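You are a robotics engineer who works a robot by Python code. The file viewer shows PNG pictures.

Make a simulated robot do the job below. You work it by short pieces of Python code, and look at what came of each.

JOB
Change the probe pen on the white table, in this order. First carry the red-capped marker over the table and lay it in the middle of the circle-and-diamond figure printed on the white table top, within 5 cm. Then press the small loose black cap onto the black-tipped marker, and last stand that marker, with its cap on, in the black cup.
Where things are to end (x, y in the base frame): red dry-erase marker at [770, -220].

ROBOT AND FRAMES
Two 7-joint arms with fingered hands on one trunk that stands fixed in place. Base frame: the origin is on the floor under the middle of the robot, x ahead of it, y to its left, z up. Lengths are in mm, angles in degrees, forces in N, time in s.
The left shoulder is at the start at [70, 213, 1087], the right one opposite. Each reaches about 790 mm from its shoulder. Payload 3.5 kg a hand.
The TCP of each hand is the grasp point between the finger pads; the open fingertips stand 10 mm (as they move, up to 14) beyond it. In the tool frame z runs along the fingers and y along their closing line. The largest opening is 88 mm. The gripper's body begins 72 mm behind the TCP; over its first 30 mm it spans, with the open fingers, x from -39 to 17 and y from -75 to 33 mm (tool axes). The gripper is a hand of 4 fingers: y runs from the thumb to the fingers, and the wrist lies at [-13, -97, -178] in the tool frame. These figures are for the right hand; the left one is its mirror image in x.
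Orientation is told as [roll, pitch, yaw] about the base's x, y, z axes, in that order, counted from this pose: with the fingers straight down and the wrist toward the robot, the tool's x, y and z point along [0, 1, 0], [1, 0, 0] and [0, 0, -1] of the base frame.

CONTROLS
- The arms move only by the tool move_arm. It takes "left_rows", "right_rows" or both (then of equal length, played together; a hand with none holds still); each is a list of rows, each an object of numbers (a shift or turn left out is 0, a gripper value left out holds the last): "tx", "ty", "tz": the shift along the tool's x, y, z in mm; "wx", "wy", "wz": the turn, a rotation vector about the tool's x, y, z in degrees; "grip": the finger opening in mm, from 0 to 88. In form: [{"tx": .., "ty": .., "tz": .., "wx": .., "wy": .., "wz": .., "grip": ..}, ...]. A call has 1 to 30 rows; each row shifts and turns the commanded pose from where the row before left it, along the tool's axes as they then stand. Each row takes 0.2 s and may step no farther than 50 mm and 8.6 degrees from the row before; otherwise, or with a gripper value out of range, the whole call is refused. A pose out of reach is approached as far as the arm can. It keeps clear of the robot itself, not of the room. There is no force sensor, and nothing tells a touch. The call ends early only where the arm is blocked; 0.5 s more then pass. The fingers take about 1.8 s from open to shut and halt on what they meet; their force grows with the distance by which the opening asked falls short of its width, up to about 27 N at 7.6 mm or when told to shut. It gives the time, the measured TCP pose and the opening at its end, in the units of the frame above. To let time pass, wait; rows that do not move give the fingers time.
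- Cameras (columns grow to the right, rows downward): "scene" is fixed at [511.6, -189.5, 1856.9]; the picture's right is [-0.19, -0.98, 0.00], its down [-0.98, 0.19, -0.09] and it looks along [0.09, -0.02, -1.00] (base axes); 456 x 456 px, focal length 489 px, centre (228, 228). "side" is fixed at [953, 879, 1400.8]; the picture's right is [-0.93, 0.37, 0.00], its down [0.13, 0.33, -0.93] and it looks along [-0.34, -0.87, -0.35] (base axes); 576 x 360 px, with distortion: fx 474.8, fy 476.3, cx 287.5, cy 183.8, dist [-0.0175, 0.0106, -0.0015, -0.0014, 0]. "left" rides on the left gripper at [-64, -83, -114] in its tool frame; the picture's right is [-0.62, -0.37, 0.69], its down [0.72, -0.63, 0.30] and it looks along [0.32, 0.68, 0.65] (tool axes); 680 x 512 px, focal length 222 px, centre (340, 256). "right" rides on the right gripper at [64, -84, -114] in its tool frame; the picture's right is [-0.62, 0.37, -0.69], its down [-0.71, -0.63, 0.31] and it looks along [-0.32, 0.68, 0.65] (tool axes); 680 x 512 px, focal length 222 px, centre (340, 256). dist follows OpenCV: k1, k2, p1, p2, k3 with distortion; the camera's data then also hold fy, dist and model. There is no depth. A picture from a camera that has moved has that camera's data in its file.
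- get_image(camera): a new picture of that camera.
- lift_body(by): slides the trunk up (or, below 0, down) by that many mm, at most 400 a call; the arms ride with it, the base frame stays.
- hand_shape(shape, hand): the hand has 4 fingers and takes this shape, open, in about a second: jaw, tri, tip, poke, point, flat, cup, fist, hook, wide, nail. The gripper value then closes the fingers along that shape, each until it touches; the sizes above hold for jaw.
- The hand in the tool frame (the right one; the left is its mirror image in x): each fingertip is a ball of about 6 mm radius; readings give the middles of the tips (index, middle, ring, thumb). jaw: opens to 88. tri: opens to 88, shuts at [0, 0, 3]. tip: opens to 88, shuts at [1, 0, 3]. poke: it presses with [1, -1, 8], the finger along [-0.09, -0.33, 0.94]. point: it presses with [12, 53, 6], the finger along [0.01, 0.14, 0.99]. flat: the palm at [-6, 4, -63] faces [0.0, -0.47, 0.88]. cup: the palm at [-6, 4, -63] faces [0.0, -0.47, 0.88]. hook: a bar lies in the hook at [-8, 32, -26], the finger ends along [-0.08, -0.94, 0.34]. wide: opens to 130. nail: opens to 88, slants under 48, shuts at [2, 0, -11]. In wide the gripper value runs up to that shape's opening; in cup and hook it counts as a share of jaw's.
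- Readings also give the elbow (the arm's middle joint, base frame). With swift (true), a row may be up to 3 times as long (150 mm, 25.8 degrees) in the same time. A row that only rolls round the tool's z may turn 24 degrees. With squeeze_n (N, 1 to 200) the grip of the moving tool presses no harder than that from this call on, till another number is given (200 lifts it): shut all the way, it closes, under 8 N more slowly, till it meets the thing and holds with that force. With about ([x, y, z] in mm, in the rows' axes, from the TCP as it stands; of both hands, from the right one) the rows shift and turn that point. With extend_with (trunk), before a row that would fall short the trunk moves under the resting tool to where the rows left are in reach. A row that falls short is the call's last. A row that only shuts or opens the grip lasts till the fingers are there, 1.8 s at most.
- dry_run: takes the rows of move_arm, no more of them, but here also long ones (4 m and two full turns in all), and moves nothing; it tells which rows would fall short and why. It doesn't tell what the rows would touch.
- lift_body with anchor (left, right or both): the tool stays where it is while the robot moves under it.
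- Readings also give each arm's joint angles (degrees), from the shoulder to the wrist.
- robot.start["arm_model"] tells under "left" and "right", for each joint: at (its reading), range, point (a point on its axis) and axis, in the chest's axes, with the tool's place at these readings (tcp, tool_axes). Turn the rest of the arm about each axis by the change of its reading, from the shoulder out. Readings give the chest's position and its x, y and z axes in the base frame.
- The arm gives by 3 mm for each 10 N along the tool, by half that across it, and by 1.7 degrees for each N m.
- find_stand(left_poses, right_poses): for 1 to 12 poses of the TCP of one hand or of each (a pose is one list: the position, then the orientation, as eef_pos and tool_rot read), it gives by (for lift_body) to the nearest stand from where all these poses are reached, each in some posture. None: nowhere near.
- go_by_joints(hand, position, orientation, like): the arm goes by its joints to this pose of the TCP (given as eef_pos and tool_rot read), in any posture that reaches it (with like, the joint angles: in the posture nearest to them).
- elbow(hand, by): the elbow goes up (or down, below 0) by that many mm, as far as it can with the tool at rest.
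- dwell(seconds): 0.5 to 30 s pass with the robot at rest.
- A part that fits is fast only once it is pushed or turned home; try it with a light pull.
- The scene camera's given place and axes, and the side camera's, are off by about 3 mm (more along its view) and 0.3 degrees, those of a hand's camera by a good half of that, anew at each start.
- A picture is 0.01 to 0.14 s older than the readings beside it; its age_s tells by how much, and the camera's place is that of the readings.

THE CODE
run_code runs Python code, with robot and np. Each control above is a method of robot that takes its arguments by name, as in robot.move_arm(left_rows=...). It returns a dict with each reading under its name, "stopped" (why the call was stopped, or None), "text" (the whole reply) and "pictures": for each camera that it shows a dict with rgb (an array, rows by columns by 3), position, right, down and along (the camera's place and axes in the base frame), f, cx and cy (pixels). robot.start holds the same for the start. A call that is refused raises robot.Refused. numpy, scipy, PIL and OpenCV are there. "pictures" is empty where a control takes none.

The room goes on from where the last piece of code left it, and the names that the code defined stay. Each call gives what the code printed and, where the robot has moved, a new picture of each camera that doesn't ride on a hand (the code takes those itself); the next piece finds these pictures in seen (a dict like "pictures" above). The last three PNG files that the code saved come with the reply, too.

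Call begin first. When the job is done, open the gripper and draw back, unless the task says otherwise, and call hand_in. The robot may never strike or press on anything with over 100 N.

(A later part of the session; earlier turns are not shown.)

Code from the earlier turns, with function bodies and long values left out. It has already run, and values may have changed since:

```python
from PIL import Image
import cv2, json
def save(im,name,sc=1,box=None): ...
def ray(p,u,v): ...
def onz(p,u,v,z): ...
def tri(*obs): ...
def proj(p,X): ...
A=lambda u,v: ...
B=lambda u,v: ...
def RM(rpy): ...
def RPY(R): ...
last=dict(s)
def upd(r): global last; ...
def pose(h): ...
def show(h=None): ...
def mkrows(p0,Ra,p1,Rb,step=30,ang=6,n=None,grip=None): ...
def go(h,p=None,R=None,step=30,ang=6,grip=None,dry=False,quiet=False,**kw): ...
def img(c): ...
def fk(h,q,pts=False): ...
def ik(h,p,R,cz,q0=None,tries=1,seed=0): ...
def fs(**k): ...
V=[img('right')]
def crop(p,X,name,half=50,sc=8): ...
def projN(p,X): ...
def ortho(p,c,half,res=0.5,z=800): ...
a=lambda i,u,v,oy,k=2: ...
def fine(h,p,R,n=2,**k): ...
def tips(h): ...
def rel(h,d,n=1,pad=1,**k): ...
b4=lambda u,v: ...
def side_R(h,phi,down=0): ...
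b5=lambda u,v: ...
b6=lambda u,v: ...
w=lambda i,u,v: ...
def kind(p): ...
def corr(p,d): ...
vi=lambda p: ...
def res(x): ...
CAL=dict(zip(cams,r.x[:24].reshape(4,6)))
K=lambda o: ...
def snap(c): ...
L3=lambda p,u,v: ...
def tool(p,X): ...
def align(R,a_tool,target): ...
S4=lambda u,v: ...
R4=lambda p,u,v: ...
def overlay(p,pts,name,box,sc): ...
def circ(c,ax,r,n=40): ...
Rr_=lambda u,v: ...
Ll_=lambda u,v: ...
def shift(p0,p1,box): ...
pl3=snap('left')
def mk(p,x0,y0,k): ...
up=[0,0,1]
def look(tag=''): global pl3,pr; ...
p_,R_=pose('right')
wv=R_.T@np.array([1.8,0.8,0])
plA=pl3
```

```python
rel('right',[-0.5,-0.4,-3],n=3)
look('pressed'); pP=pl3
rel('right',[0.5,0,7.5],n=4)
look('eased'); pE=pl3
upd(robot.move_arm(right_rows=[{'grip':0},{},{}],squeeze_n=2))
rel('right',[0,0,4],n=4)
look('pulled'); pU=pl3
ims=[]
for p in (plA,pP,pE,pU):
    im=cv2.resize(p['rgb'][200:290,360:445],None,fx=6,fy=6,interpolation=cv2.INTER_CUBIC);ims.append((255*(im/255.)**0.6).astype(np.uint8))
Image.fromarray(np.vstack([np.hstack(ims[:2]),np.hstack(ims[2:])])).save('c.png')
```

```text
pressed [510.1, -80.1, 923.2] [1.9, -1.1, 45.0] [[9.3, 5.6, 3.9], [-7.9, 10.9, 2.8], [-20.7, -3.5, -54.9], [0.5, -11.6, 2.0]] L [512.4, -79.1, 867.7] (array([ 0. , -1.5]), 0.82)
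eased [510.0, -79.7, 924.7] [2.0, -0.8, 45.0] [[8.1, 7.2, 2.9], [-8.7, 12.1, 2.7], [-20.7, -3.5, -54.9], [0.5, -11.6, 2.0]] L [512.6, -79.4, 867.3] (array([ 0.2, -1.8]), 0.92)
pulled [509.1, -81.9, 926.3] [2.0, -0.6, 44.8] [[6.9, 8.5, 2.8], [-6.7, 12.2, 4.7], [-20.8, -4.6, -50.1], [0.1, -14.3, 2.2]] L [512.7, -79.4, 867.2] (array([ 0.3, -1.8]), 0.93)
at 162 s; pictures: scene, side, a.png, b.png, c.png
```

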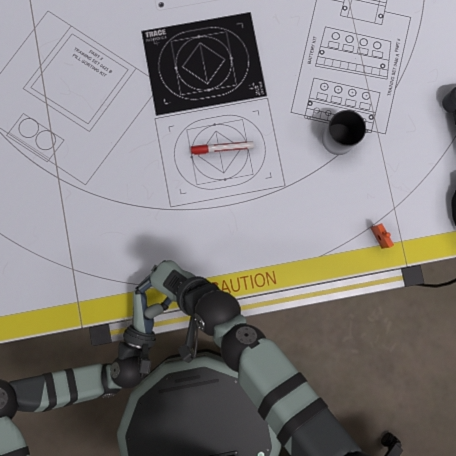

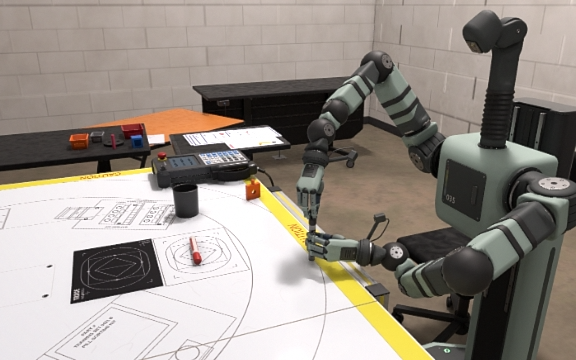

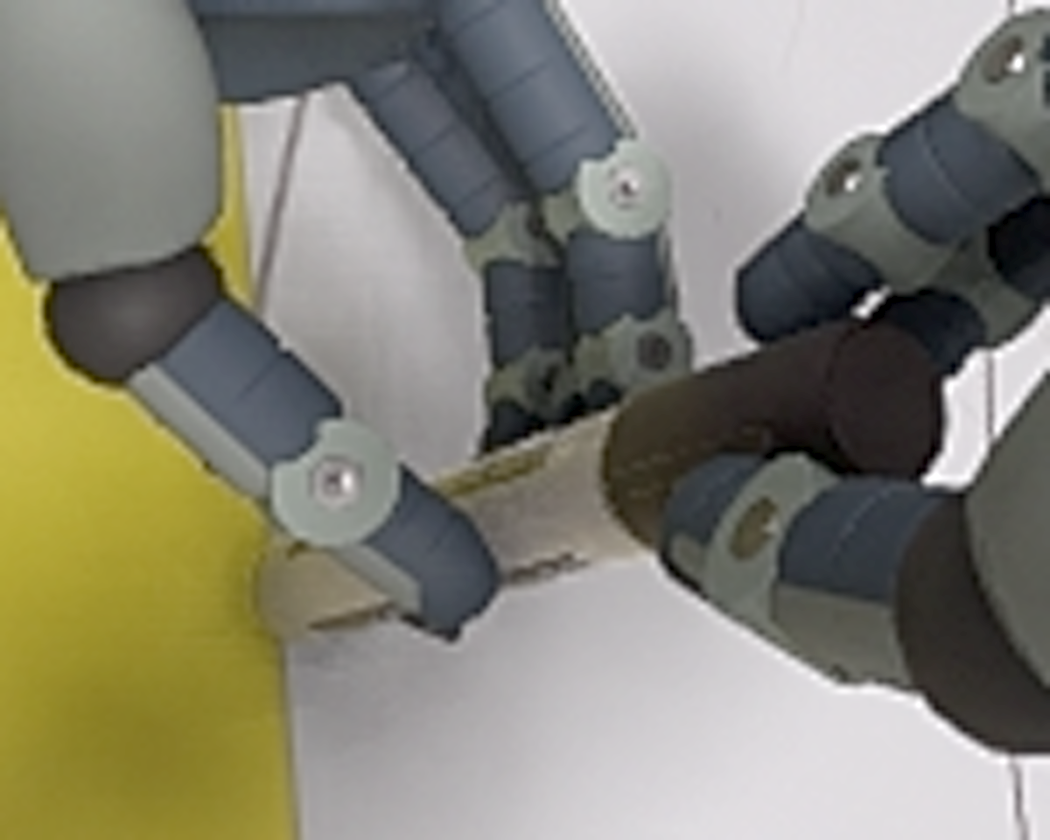

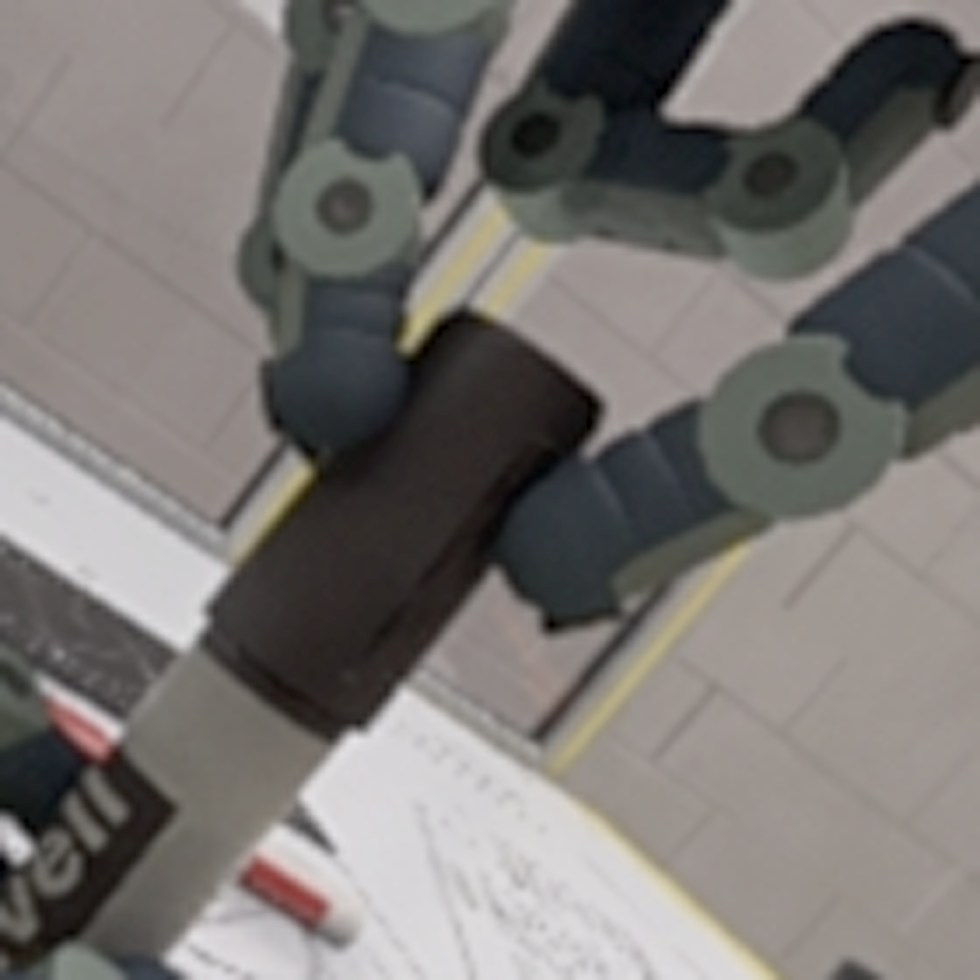

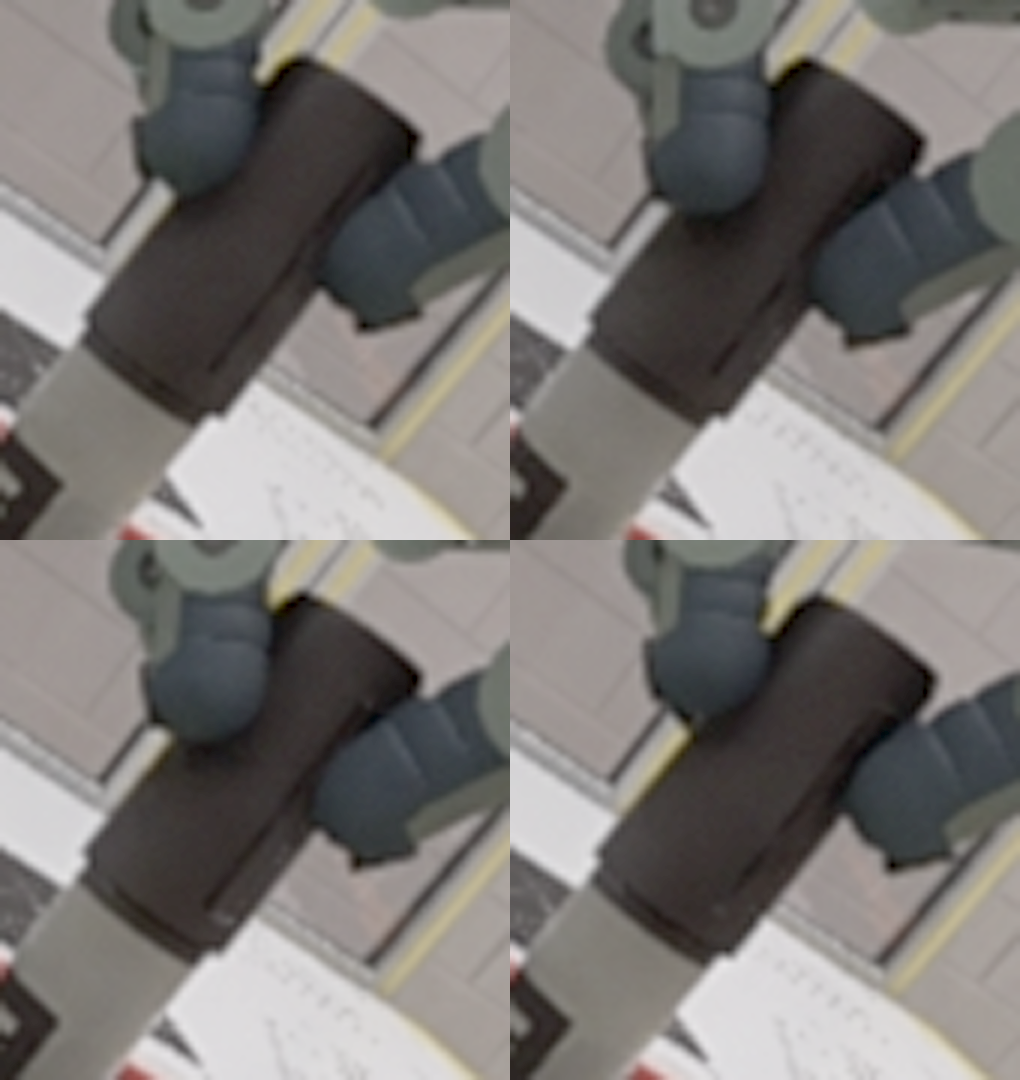

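```python
rel('right',[0,0,5],n=4)
look('pulled2'); pU2=pl3
```

```text
pulled2 [510.8, -81.5, 931.2] [2.0, -0.6, 44.8] [[7.7, 10.0, 3.7], [-6.7, 12.2, 4.7], [-20.8, -6.0, -50.4], [0.4, -13.7, 3.2]] L [511.4, -79.4, 868.5] (array([ 0.7, -1.7]), 0.93)
at 165 s; pictures: scene, side, a.png, b.png
```

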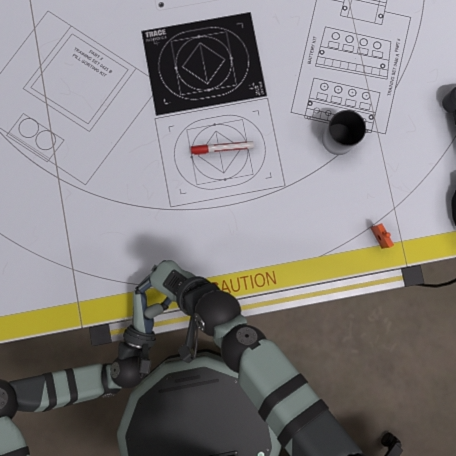

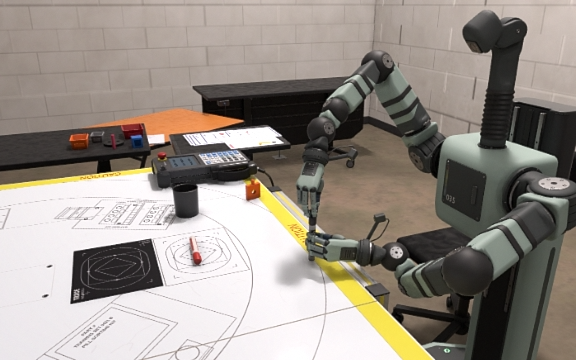

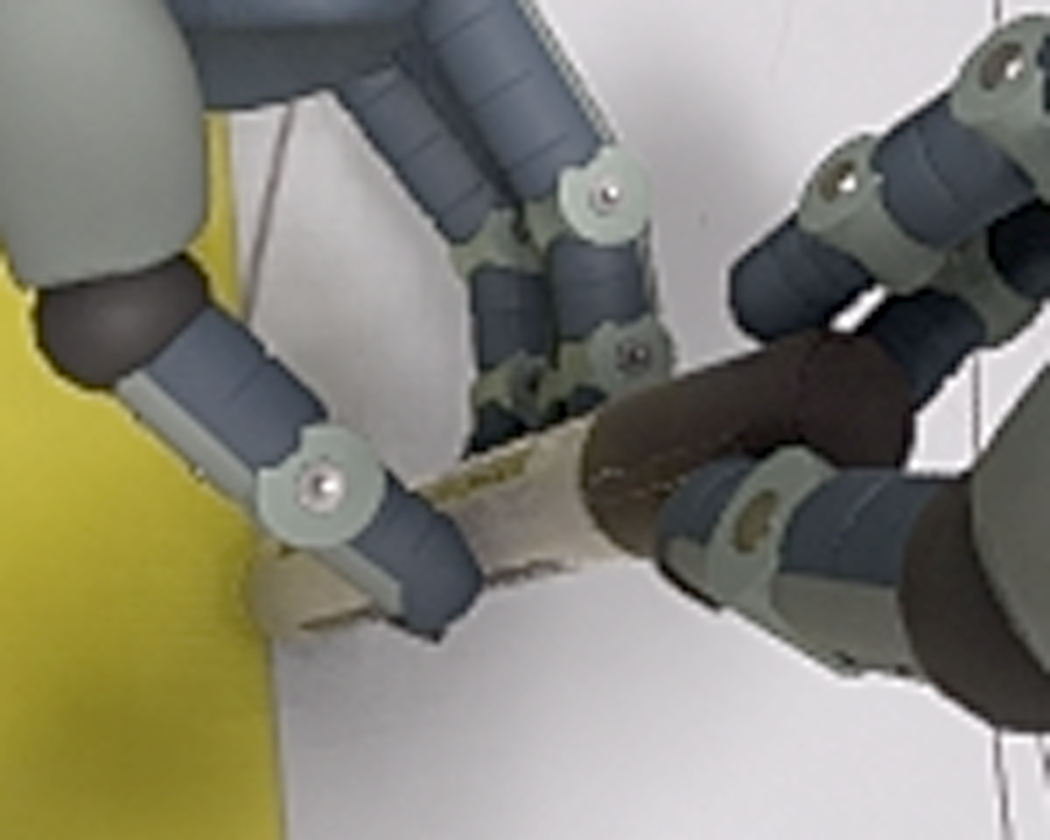

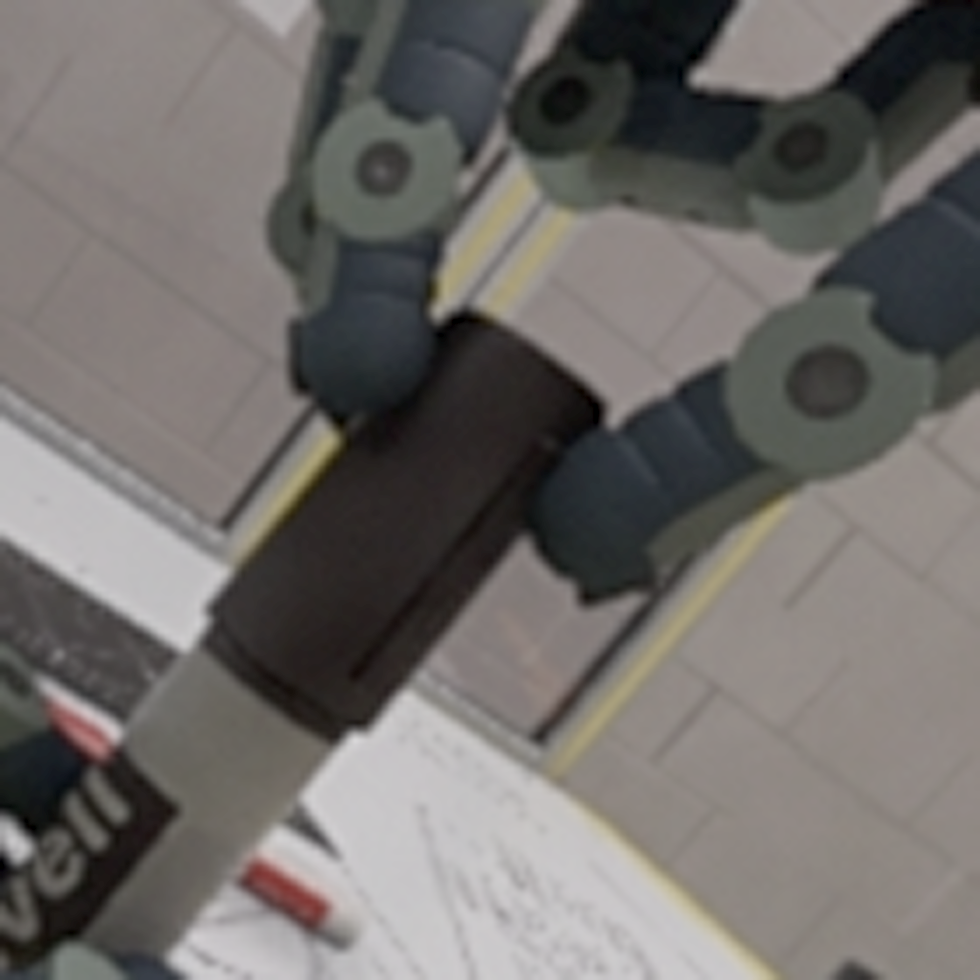

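```python
upd(robot.move_arm(right_rows=[{'grip':22},{},{'grip':40},{}]))
rel('right',[0,0,40],n=3,pad=0)
go('right',[540,-180,975],[0,0,45],step=20)
RS=side_R('right',68,15)
print(RPY(RS))
go('right',[510,-170,950],RS,dry=True)
pr=snap('right');pl3=snap('left')
overlay(pl3,[],'b.png',(345,165,485,305),7);save(pr['rgb'],'a.png',1.5)
```

```text
right [539.8, -182.4, 976.6] [-0.1, 0.0, 44.9] open 38.4 q [157.3, 24.1, 15.3, 95.8, 2.6, -38.1, -48.3] elb [202.1, -324.4, 1241.5] t 170.4
  err [-0.2 -2.4  1.6] 0.1
[ 75.   0. -22.]
every row is in reach
right fingertips at the last pose, as now bent (base frame): [[536.0, -174.0, 955.0], [534.0, -177.0, 942.0], [485.0, -213.0, 941.0], [487.0, -156.0, 949.0]]
at 171 s; pictures: scene, side, b.png, a.png
```

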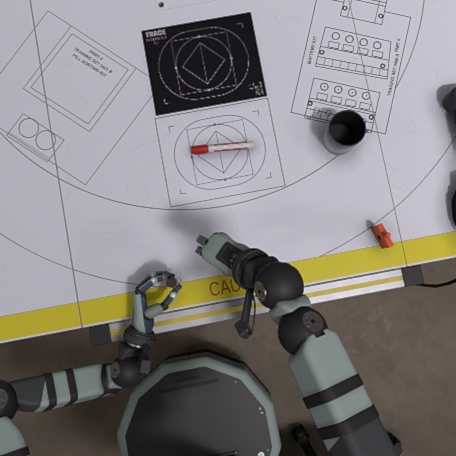

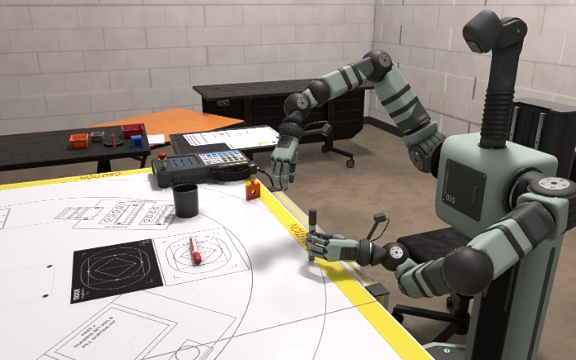

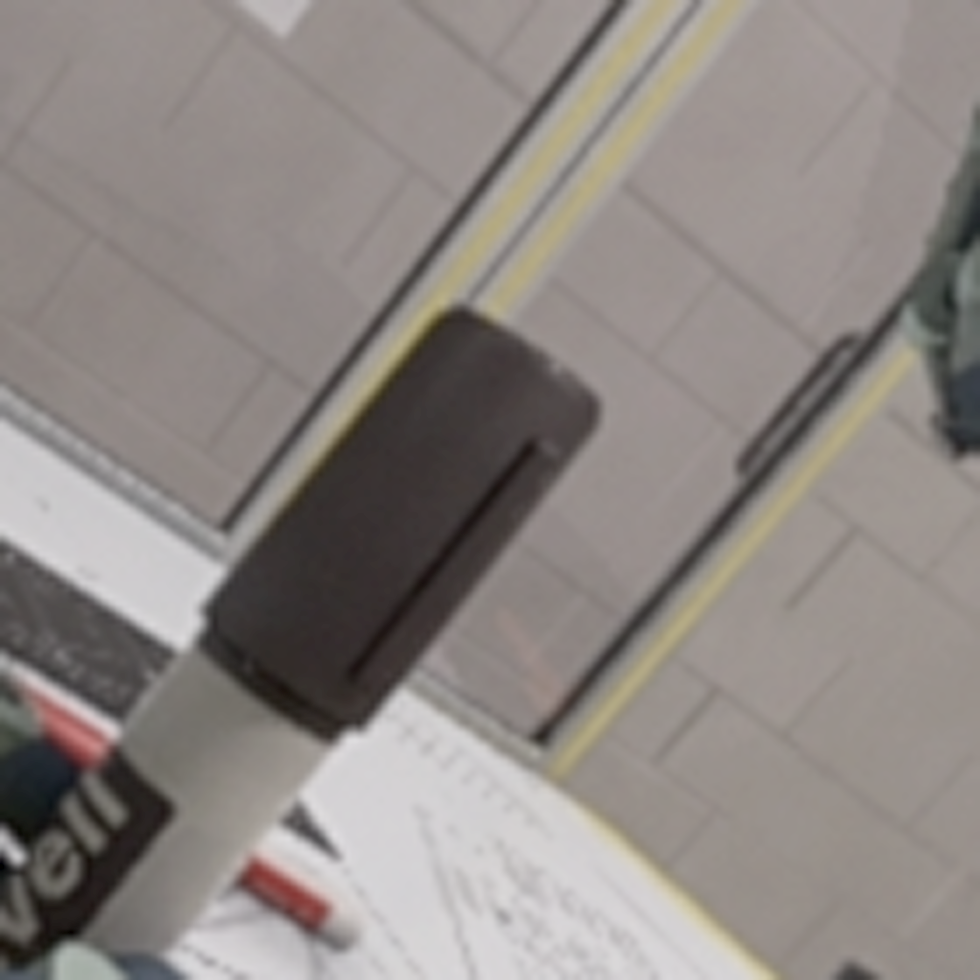

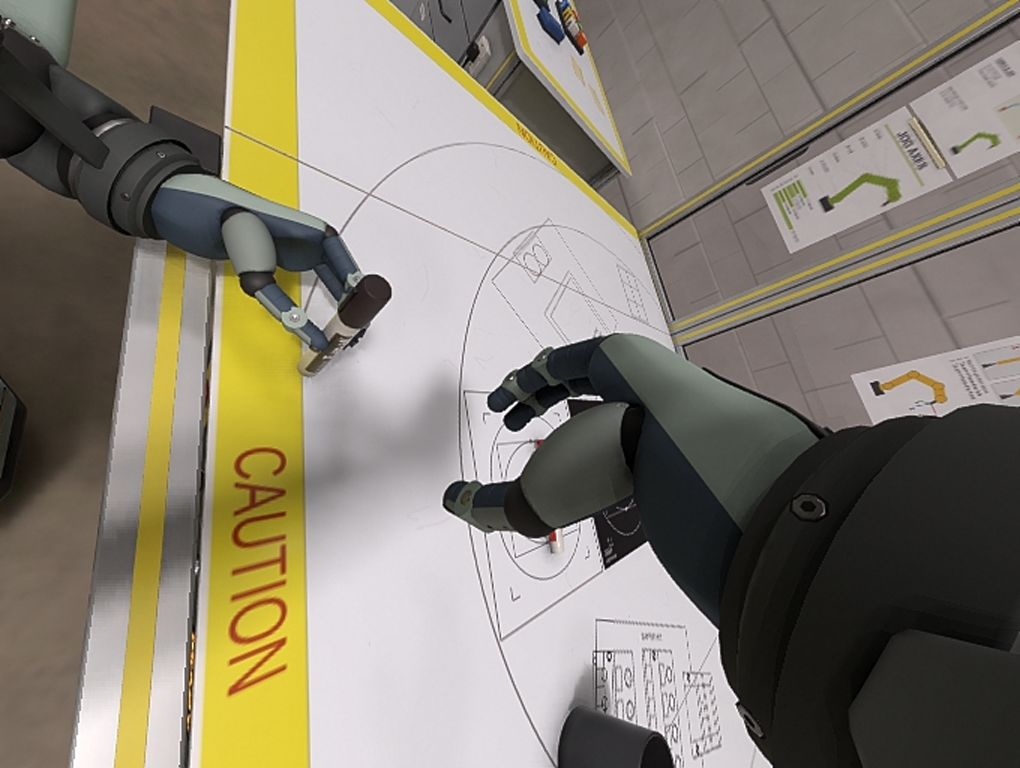

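```python
CTn,e=tri((pr,376/1.5,288/1.5),mk(pl3,345,165,7)(533,357));print('cap top',CTn,e)
RS=side_R('right',60,15)
G=np.array([510.6,-82.3,919])-RS[:,2]*2.5
pre=G-RS[:,2]*60
go('right',pre,RS,dry=True)
go('right',pre+[10,-10,15],RS,ang=5,grip=46)
print(fk('right',last['right_joint angles'],True)[2][3:]+last['chest position'])
go('right',G,RS,dry=True)
pr=snap('right');pl3=snap('left');save(pr['rgb'],'a.png',1.5);save(pl3['rgb'],'b.png',1.5)
```

```text
cap top [510.8 -83.4 936. ] [0.9, 0.9]
every row is in reach
right fingertips at the last pose, as now bent (base frame): [[505.0, -142.0, 940.0], [503.0, -145.0, 927.0], [450.0, -174.0, 926.0], [459.0, -117.0, 934.0]]
right [490.6, -142.5, 950.1] [75.0, 0.1, -30.0] open 44.8 q [149.4, 61.4, 18.5, 141.4, -9.4, 40.2, 6.2] elb [170.2, -467.0, 1109.9] t 176.2
  err [ 0.2  2.1 -0.1] 0.1
[[ 166.9 -467.5 1112.9]
 [ 283.5 -307.  1010. ]
 [ 314.4 -245.9  986.6]
 [ 364.4 -225.6  975.5]]
every row is in reach
right fingertips at the last pose, as now bent (base frame): [[537.0, -95.0, 925.0], [535.0, -99.0, 911.0], [479.0, -126.0, 911.0], [486.0, -68.0, 918.0]]
at 177 s; pictures: scene, side, a.png, b.png
```

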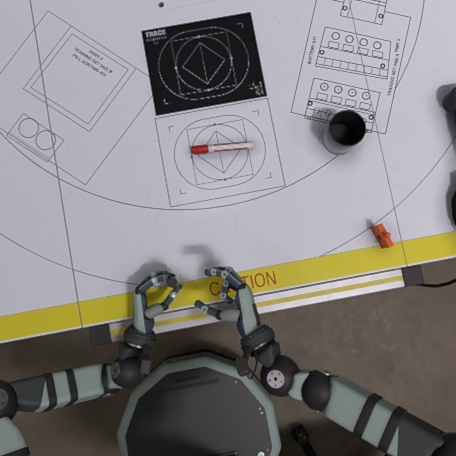

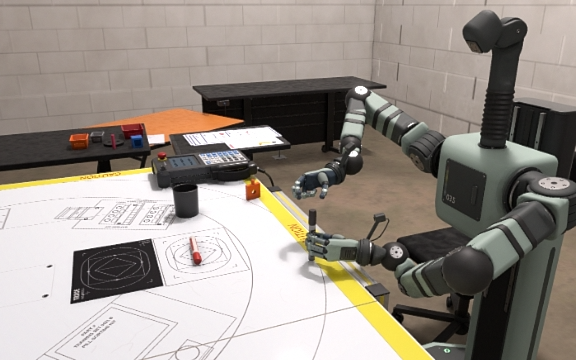

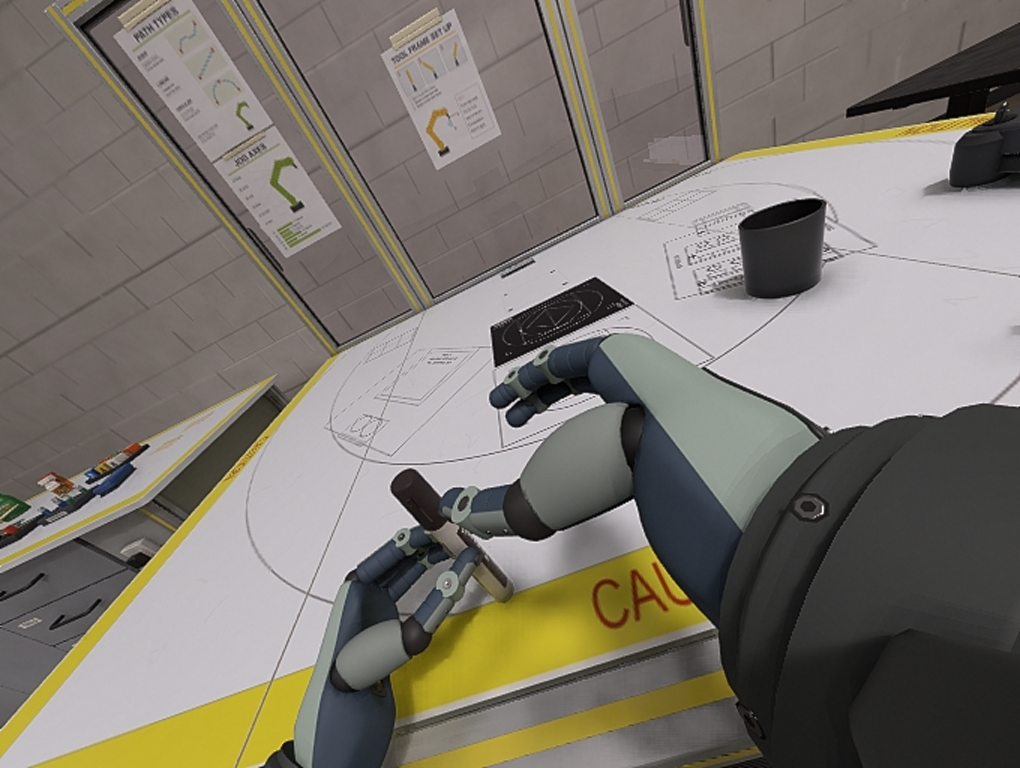

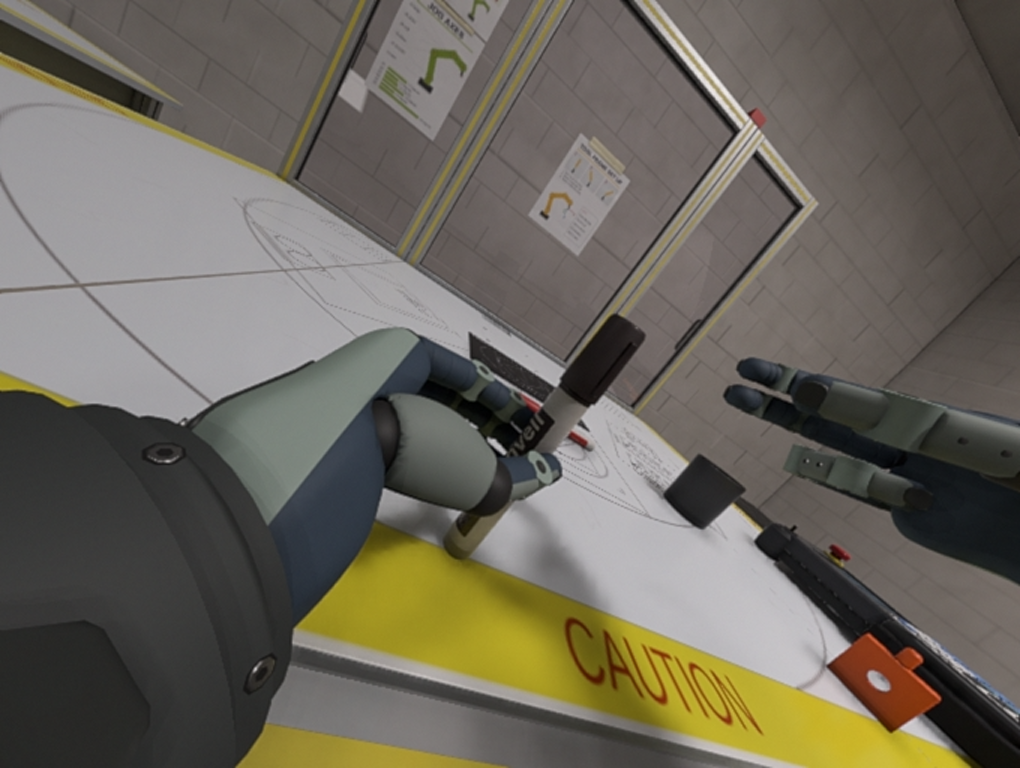

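```python
G=np.array([510.7,-82.8,920])-RS[:,2]*2.5+RS[:,1]*0.8
go('right',G-RS[:,2]*30,RS,step=12,quiet=True)
fine('right',G,RS,step=8,n=3)
print(tips('right'))
pr=snap('right');pl3=snap('left')
overlay(pr,[],'a.png',(260,230,400,380),7);overlay(pl3,[],'b.png',(330,170,490,330),6)
```

```text
right [509.9, -84.9, 920.9] [74.9, 0.0, -30.0] open 44.8 q [131.0, 45.6, 29.0, 136.9, -19.6, 52.4, 6.3] elb [248.5, -415.7, 1120.7] t 180.0
[[ 537.1  -95.5  927. ]
 [ 535.8  -98.5  914.1]
 [ 478.8 -126.2  912.8]
 [ 486.2  -68.2  920.5]]
at 181 s; pictures: scene, side, a.png, b.png
```

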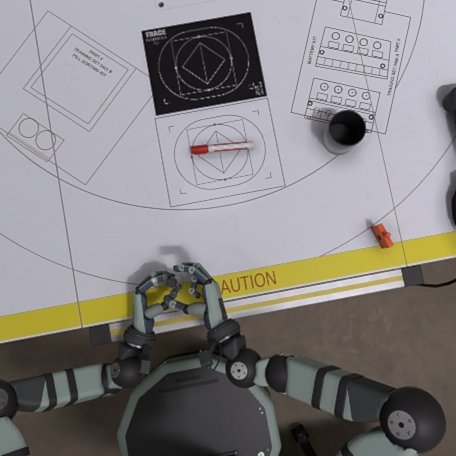

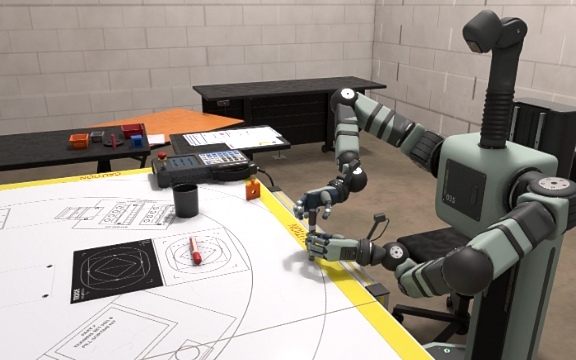

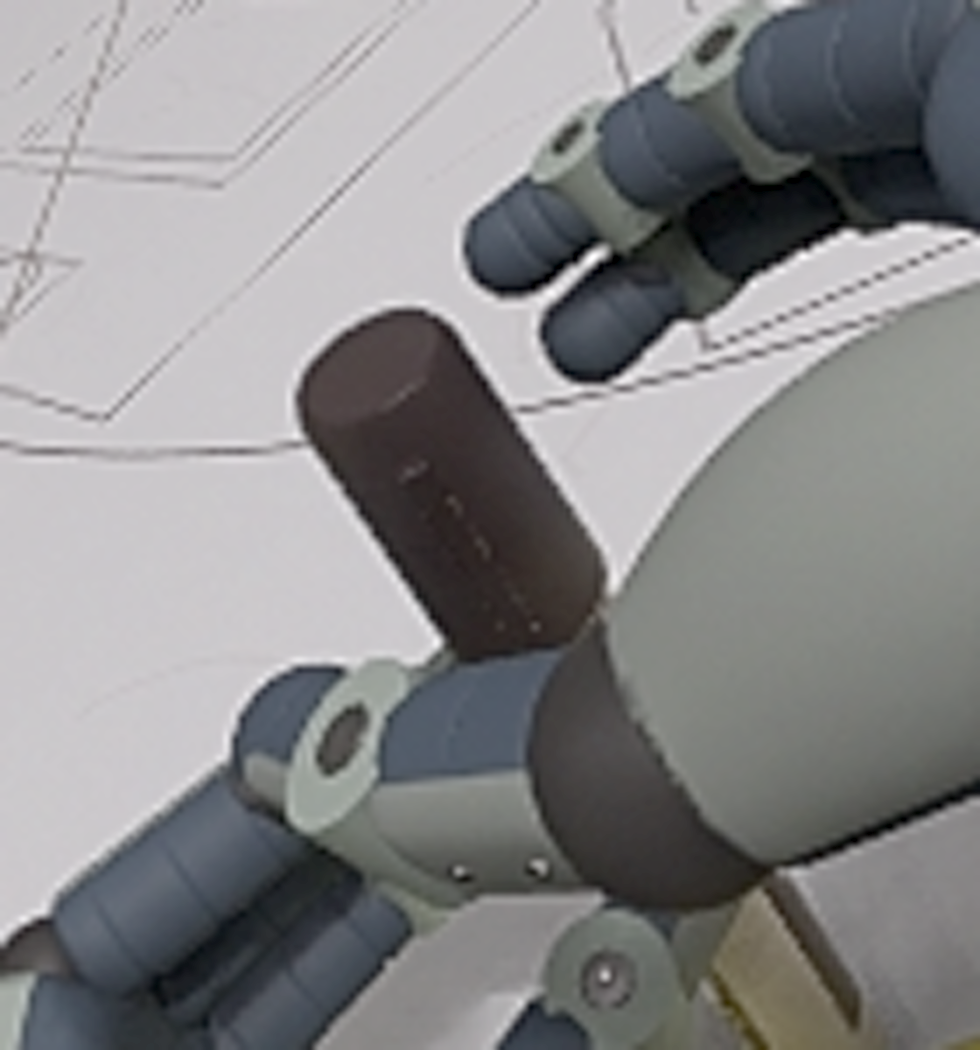

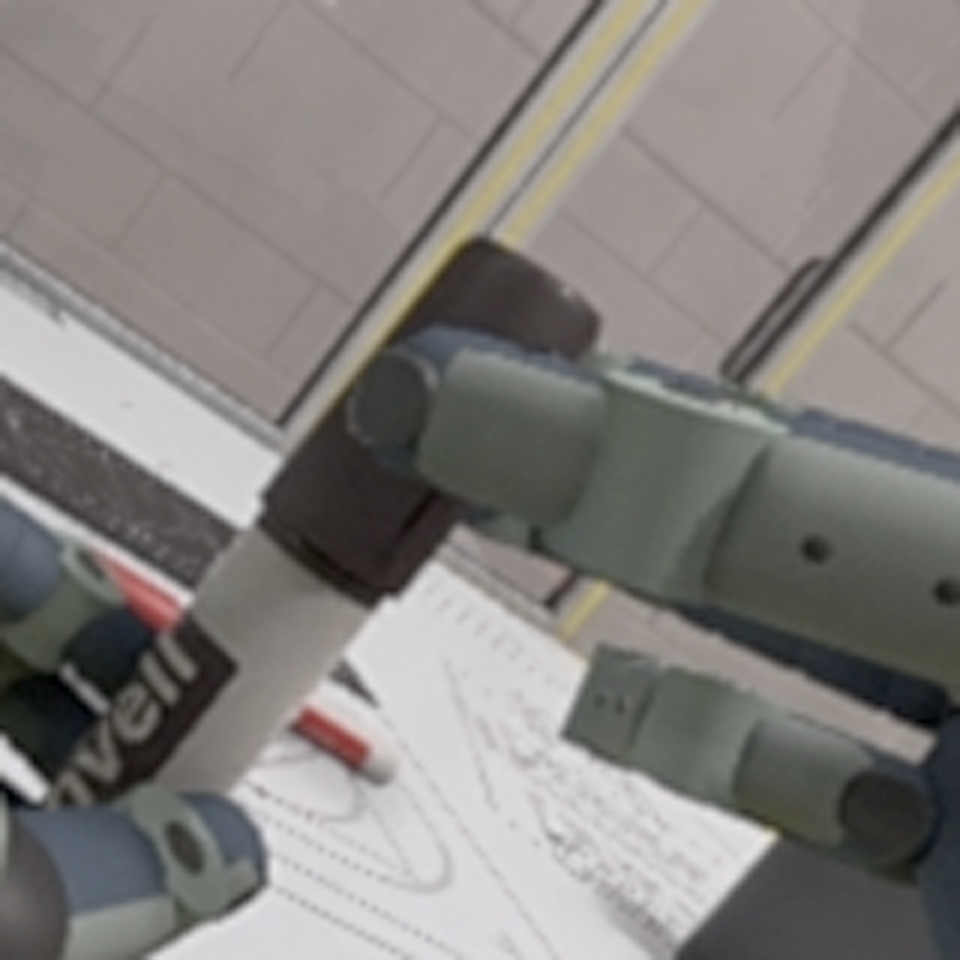

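```python
upd(robot.move_arm(right_rows=[{'grip':26},{}]))
upd(robot.move_arm(right_rows=[{'grip':0},{},{},{}],squeeze_n=6))
upd(robot.move_arm(right_rows=[{'grip':0},{},{}],squeeze_n=14)); show('right'); print(last['right_fingertips'])
pr=snap('right');overlay(pr,[],'a.png',(260,230,420,400),6)
upd(robot.move_arm(left_rows=[{'grip':20},{},{},{'grip':46},{},{}])); show('left'); print(last['left_fingertips'])
pr=snap('right');pl3=snap('left')
overlay(pr,[],'b.png',(260,230,420,400),6);overlay(pl3,[],'c.png',(280,180,500,400),4)
print(last['right_fingertips'])
```

```text
right [510.0, -85.0, 921.0] [74.9, 0.0, -30.0] open 15.3 q [131.0, 45.6, 29.0, 136.8, -19.6, 52.5, 6.3] elb [248.5, -415.7, 1120.7] t 185.1
[[7.5, 13.1, 3.5], [-8.6, 12.9, 3.3], [-20.7, -4.3, -55.4], [0.2, -13.4, 2.7]]
left [513.5, -79.8, 865.3] [-90.4, -7.7, 24.0] open 44.8 q [80.6, 17.4, 51.8, 110.2, -75.0, 49.7, -48.9] elb [349.3, 279.0, 930.2] t 188.4
[[-4.9, 27.8, 3.0], [10.3, 29.6, 4.8], [23.1, 29.4, 0.1], [-0.1, -30.2, 2.2]]
[[7.5, 13.1, 3.5], [-7.8, 12.7, 1.8], [-20.7, -4.3, -55.4], [0.2, -13.4, 2.7]]
at 189 s; pictures: scene, side, a.png, b.png, c.png
```

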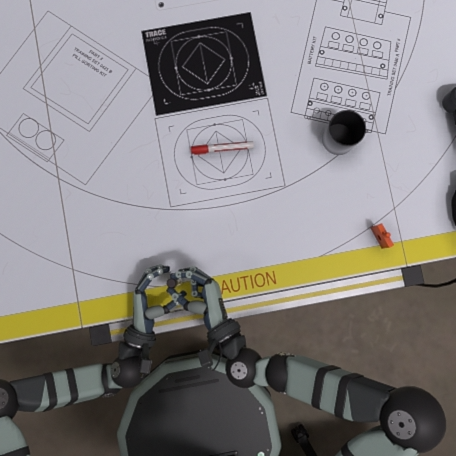

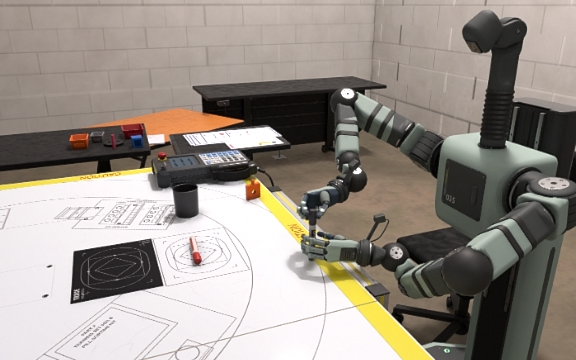

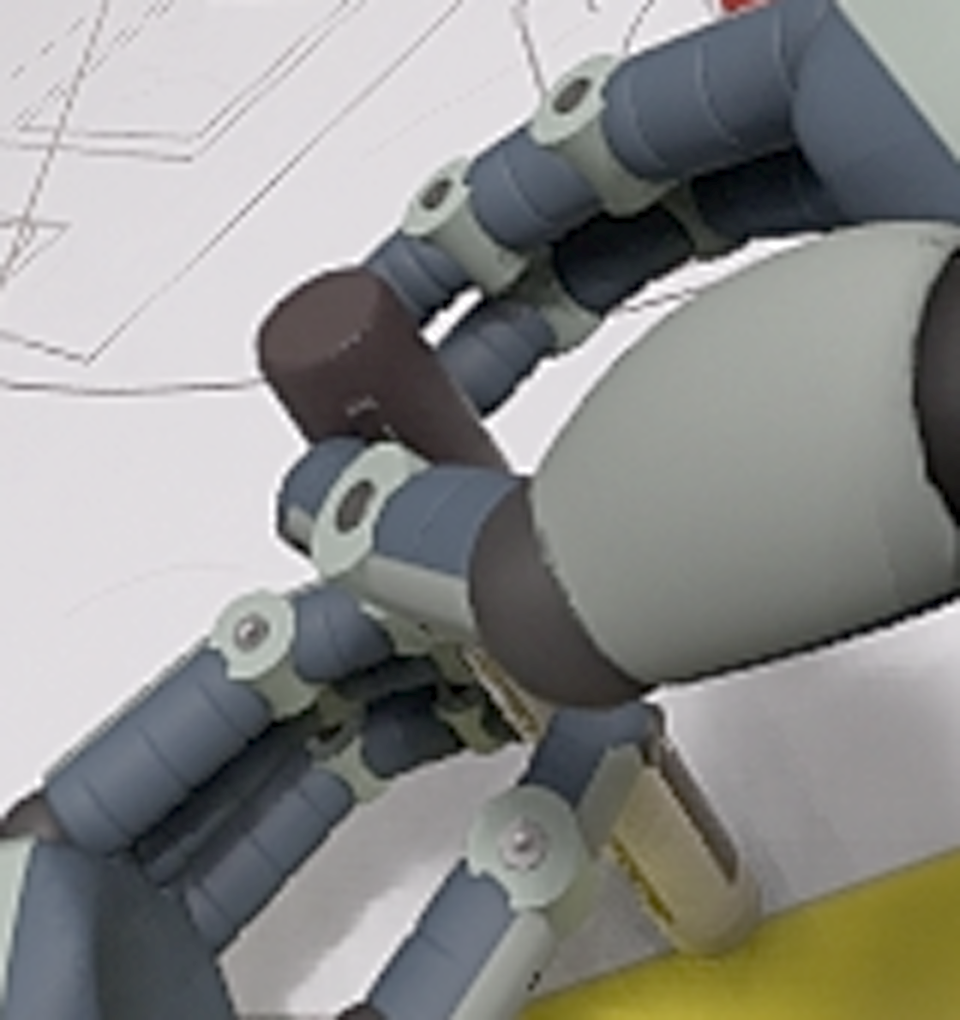

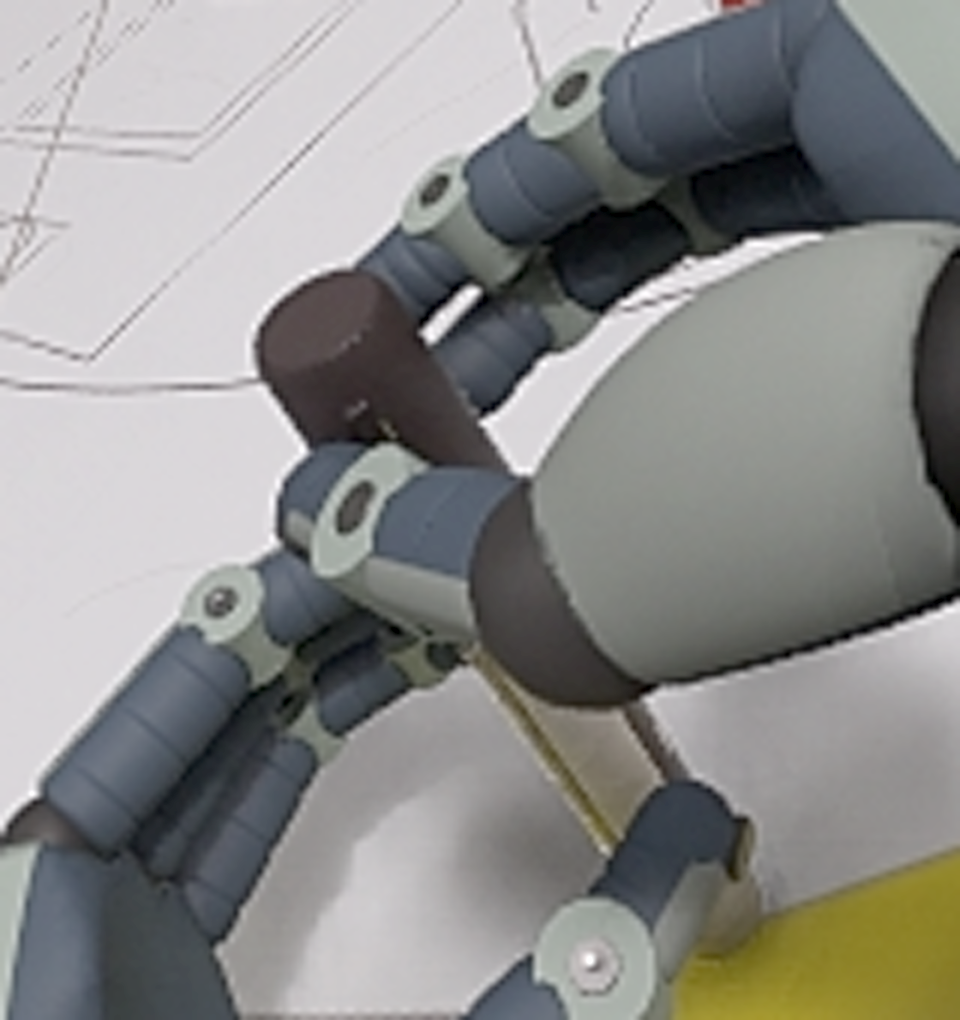

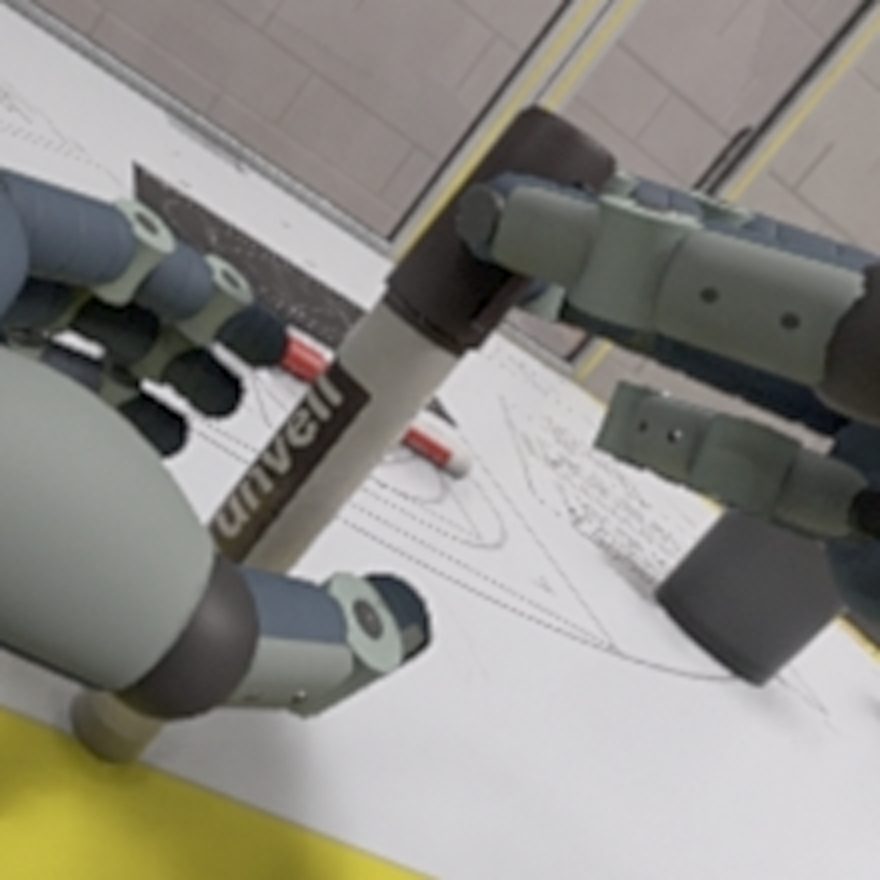

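```python
prG=pr
rel('right',[0,0,8],n=4)
pr=snap('right');pl3=snap('left')
overlay(pr,[],'b.png',(260,230,420,420),5);overlay(pl3,[],'c.png',(280,180,500,400),4)
print(last['right_eef_pos'],last['right_fingertips'])
```

```text
[510.9, -84.2, 929.0] [[7.5, 11.8, 2.8], [-7.2, 12.7, 2.8], [-20.7, -4.3, -55.4], [-1.6, -12.9, 1.5]]
at 192 s; pictures: scene, side, b.png, c.png
```

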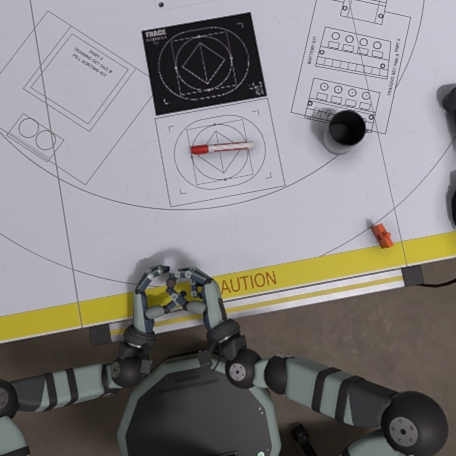

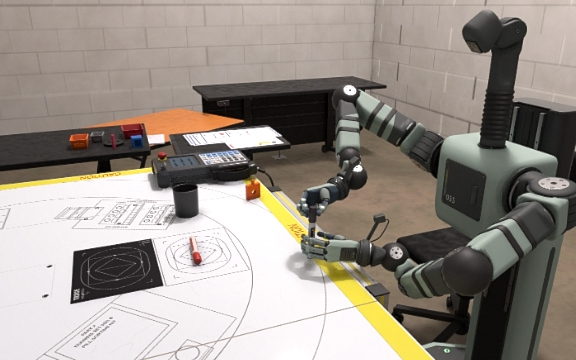

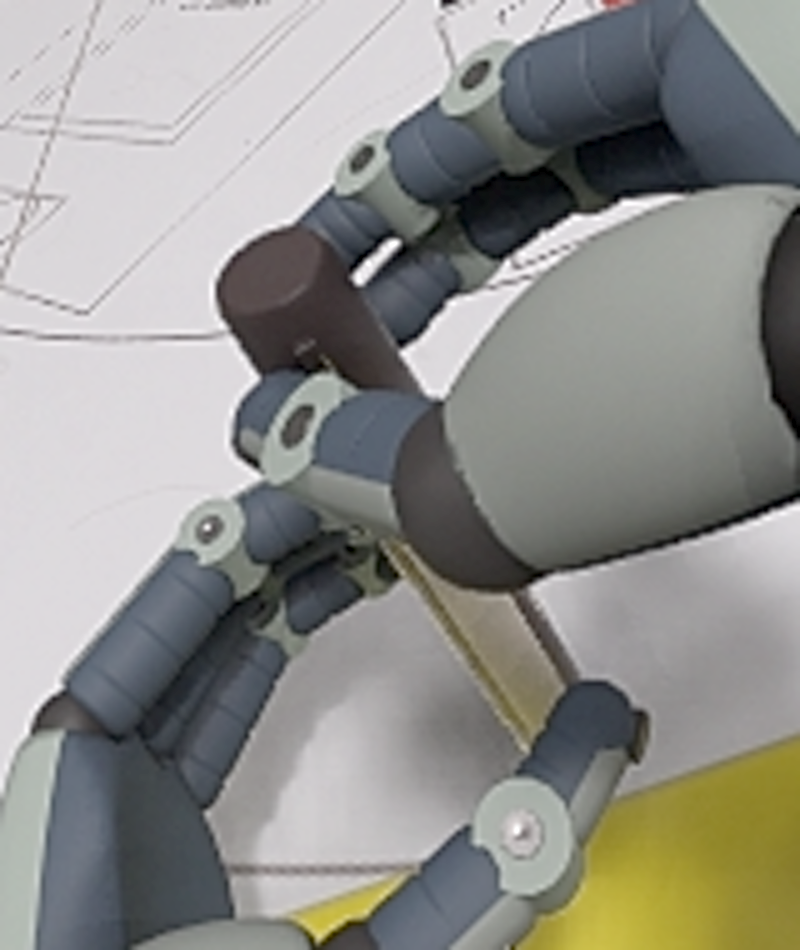

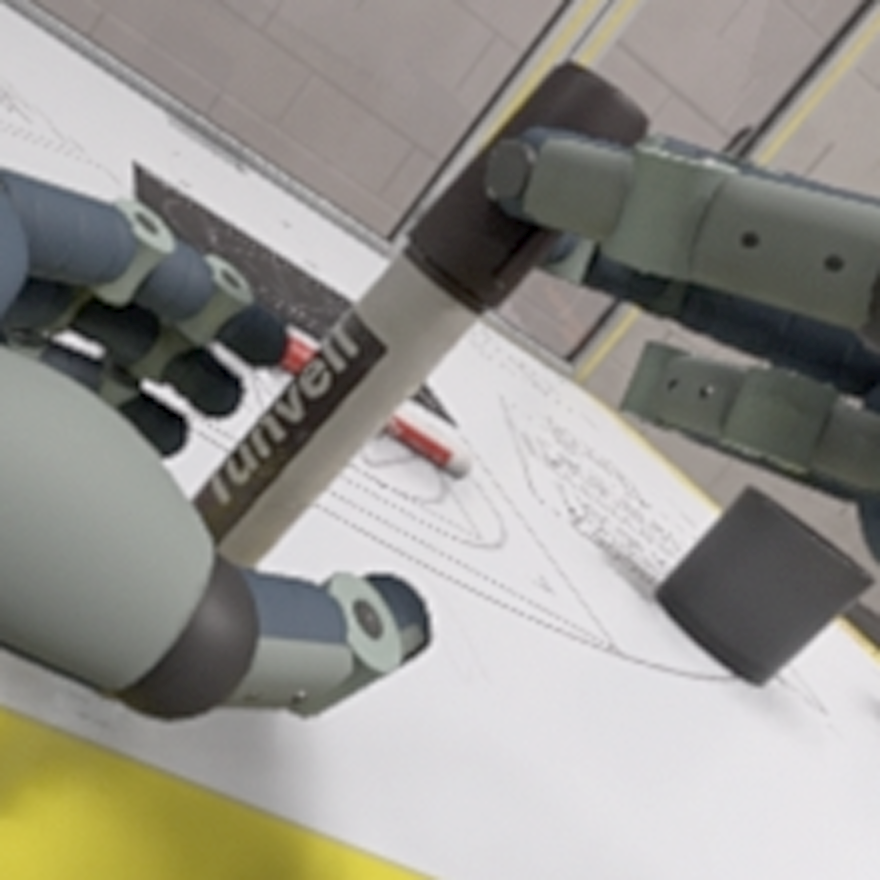

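```python
zl=pose('left')[1][:,2]
rel('right',np.r_[zl[:2]*60,8],n=6)
pr=snap('right');pl3=snap('left');ps=snap('scene');pd=snap('side')
overlay(pr,[],'a.png',(260,230,420,420),5);overlay(pl3,[],'b.png',(330,210,550,430),4.5)
cup=np.array([754,-483,883.])
ims=[]
for p in (ps,pd,pl3,V[4]):
    if p is V[4]: p=corr(p,CAL['right'])
    u,v=proj(p,cup-[0,0,40]).astype(int);u=max(u,48);v=min(max(v,48),p['rgb'].shape[0]-48)
    overlay(p,[(circ(cup,up,40),(0,255,0)),(circ([*cup[:2],800],up,38),(255,0,0))],'t.png',(u-48,v-48,u+48,v+48),5);ims.append(np.array(Image.open('t.png')))
import os;os.remove('t.png')
Image.fromarray(np.vstack([np.hstack(ims[:2]),np.hstack(ims[2:])])).save('c.png')
print(last['right_eef_pos'],last['right_fingertips'])
```

```text
[535.1, -140.6, 937.2] [[7.1, 12.8, 3.8], [-7.5, 13.2, 2.0], [-20.7, -4.3, -55.4], [0.2, -13.8, 2.2]]
at 195 s; pictures: scene, side, a.png, b.png, c.png
```

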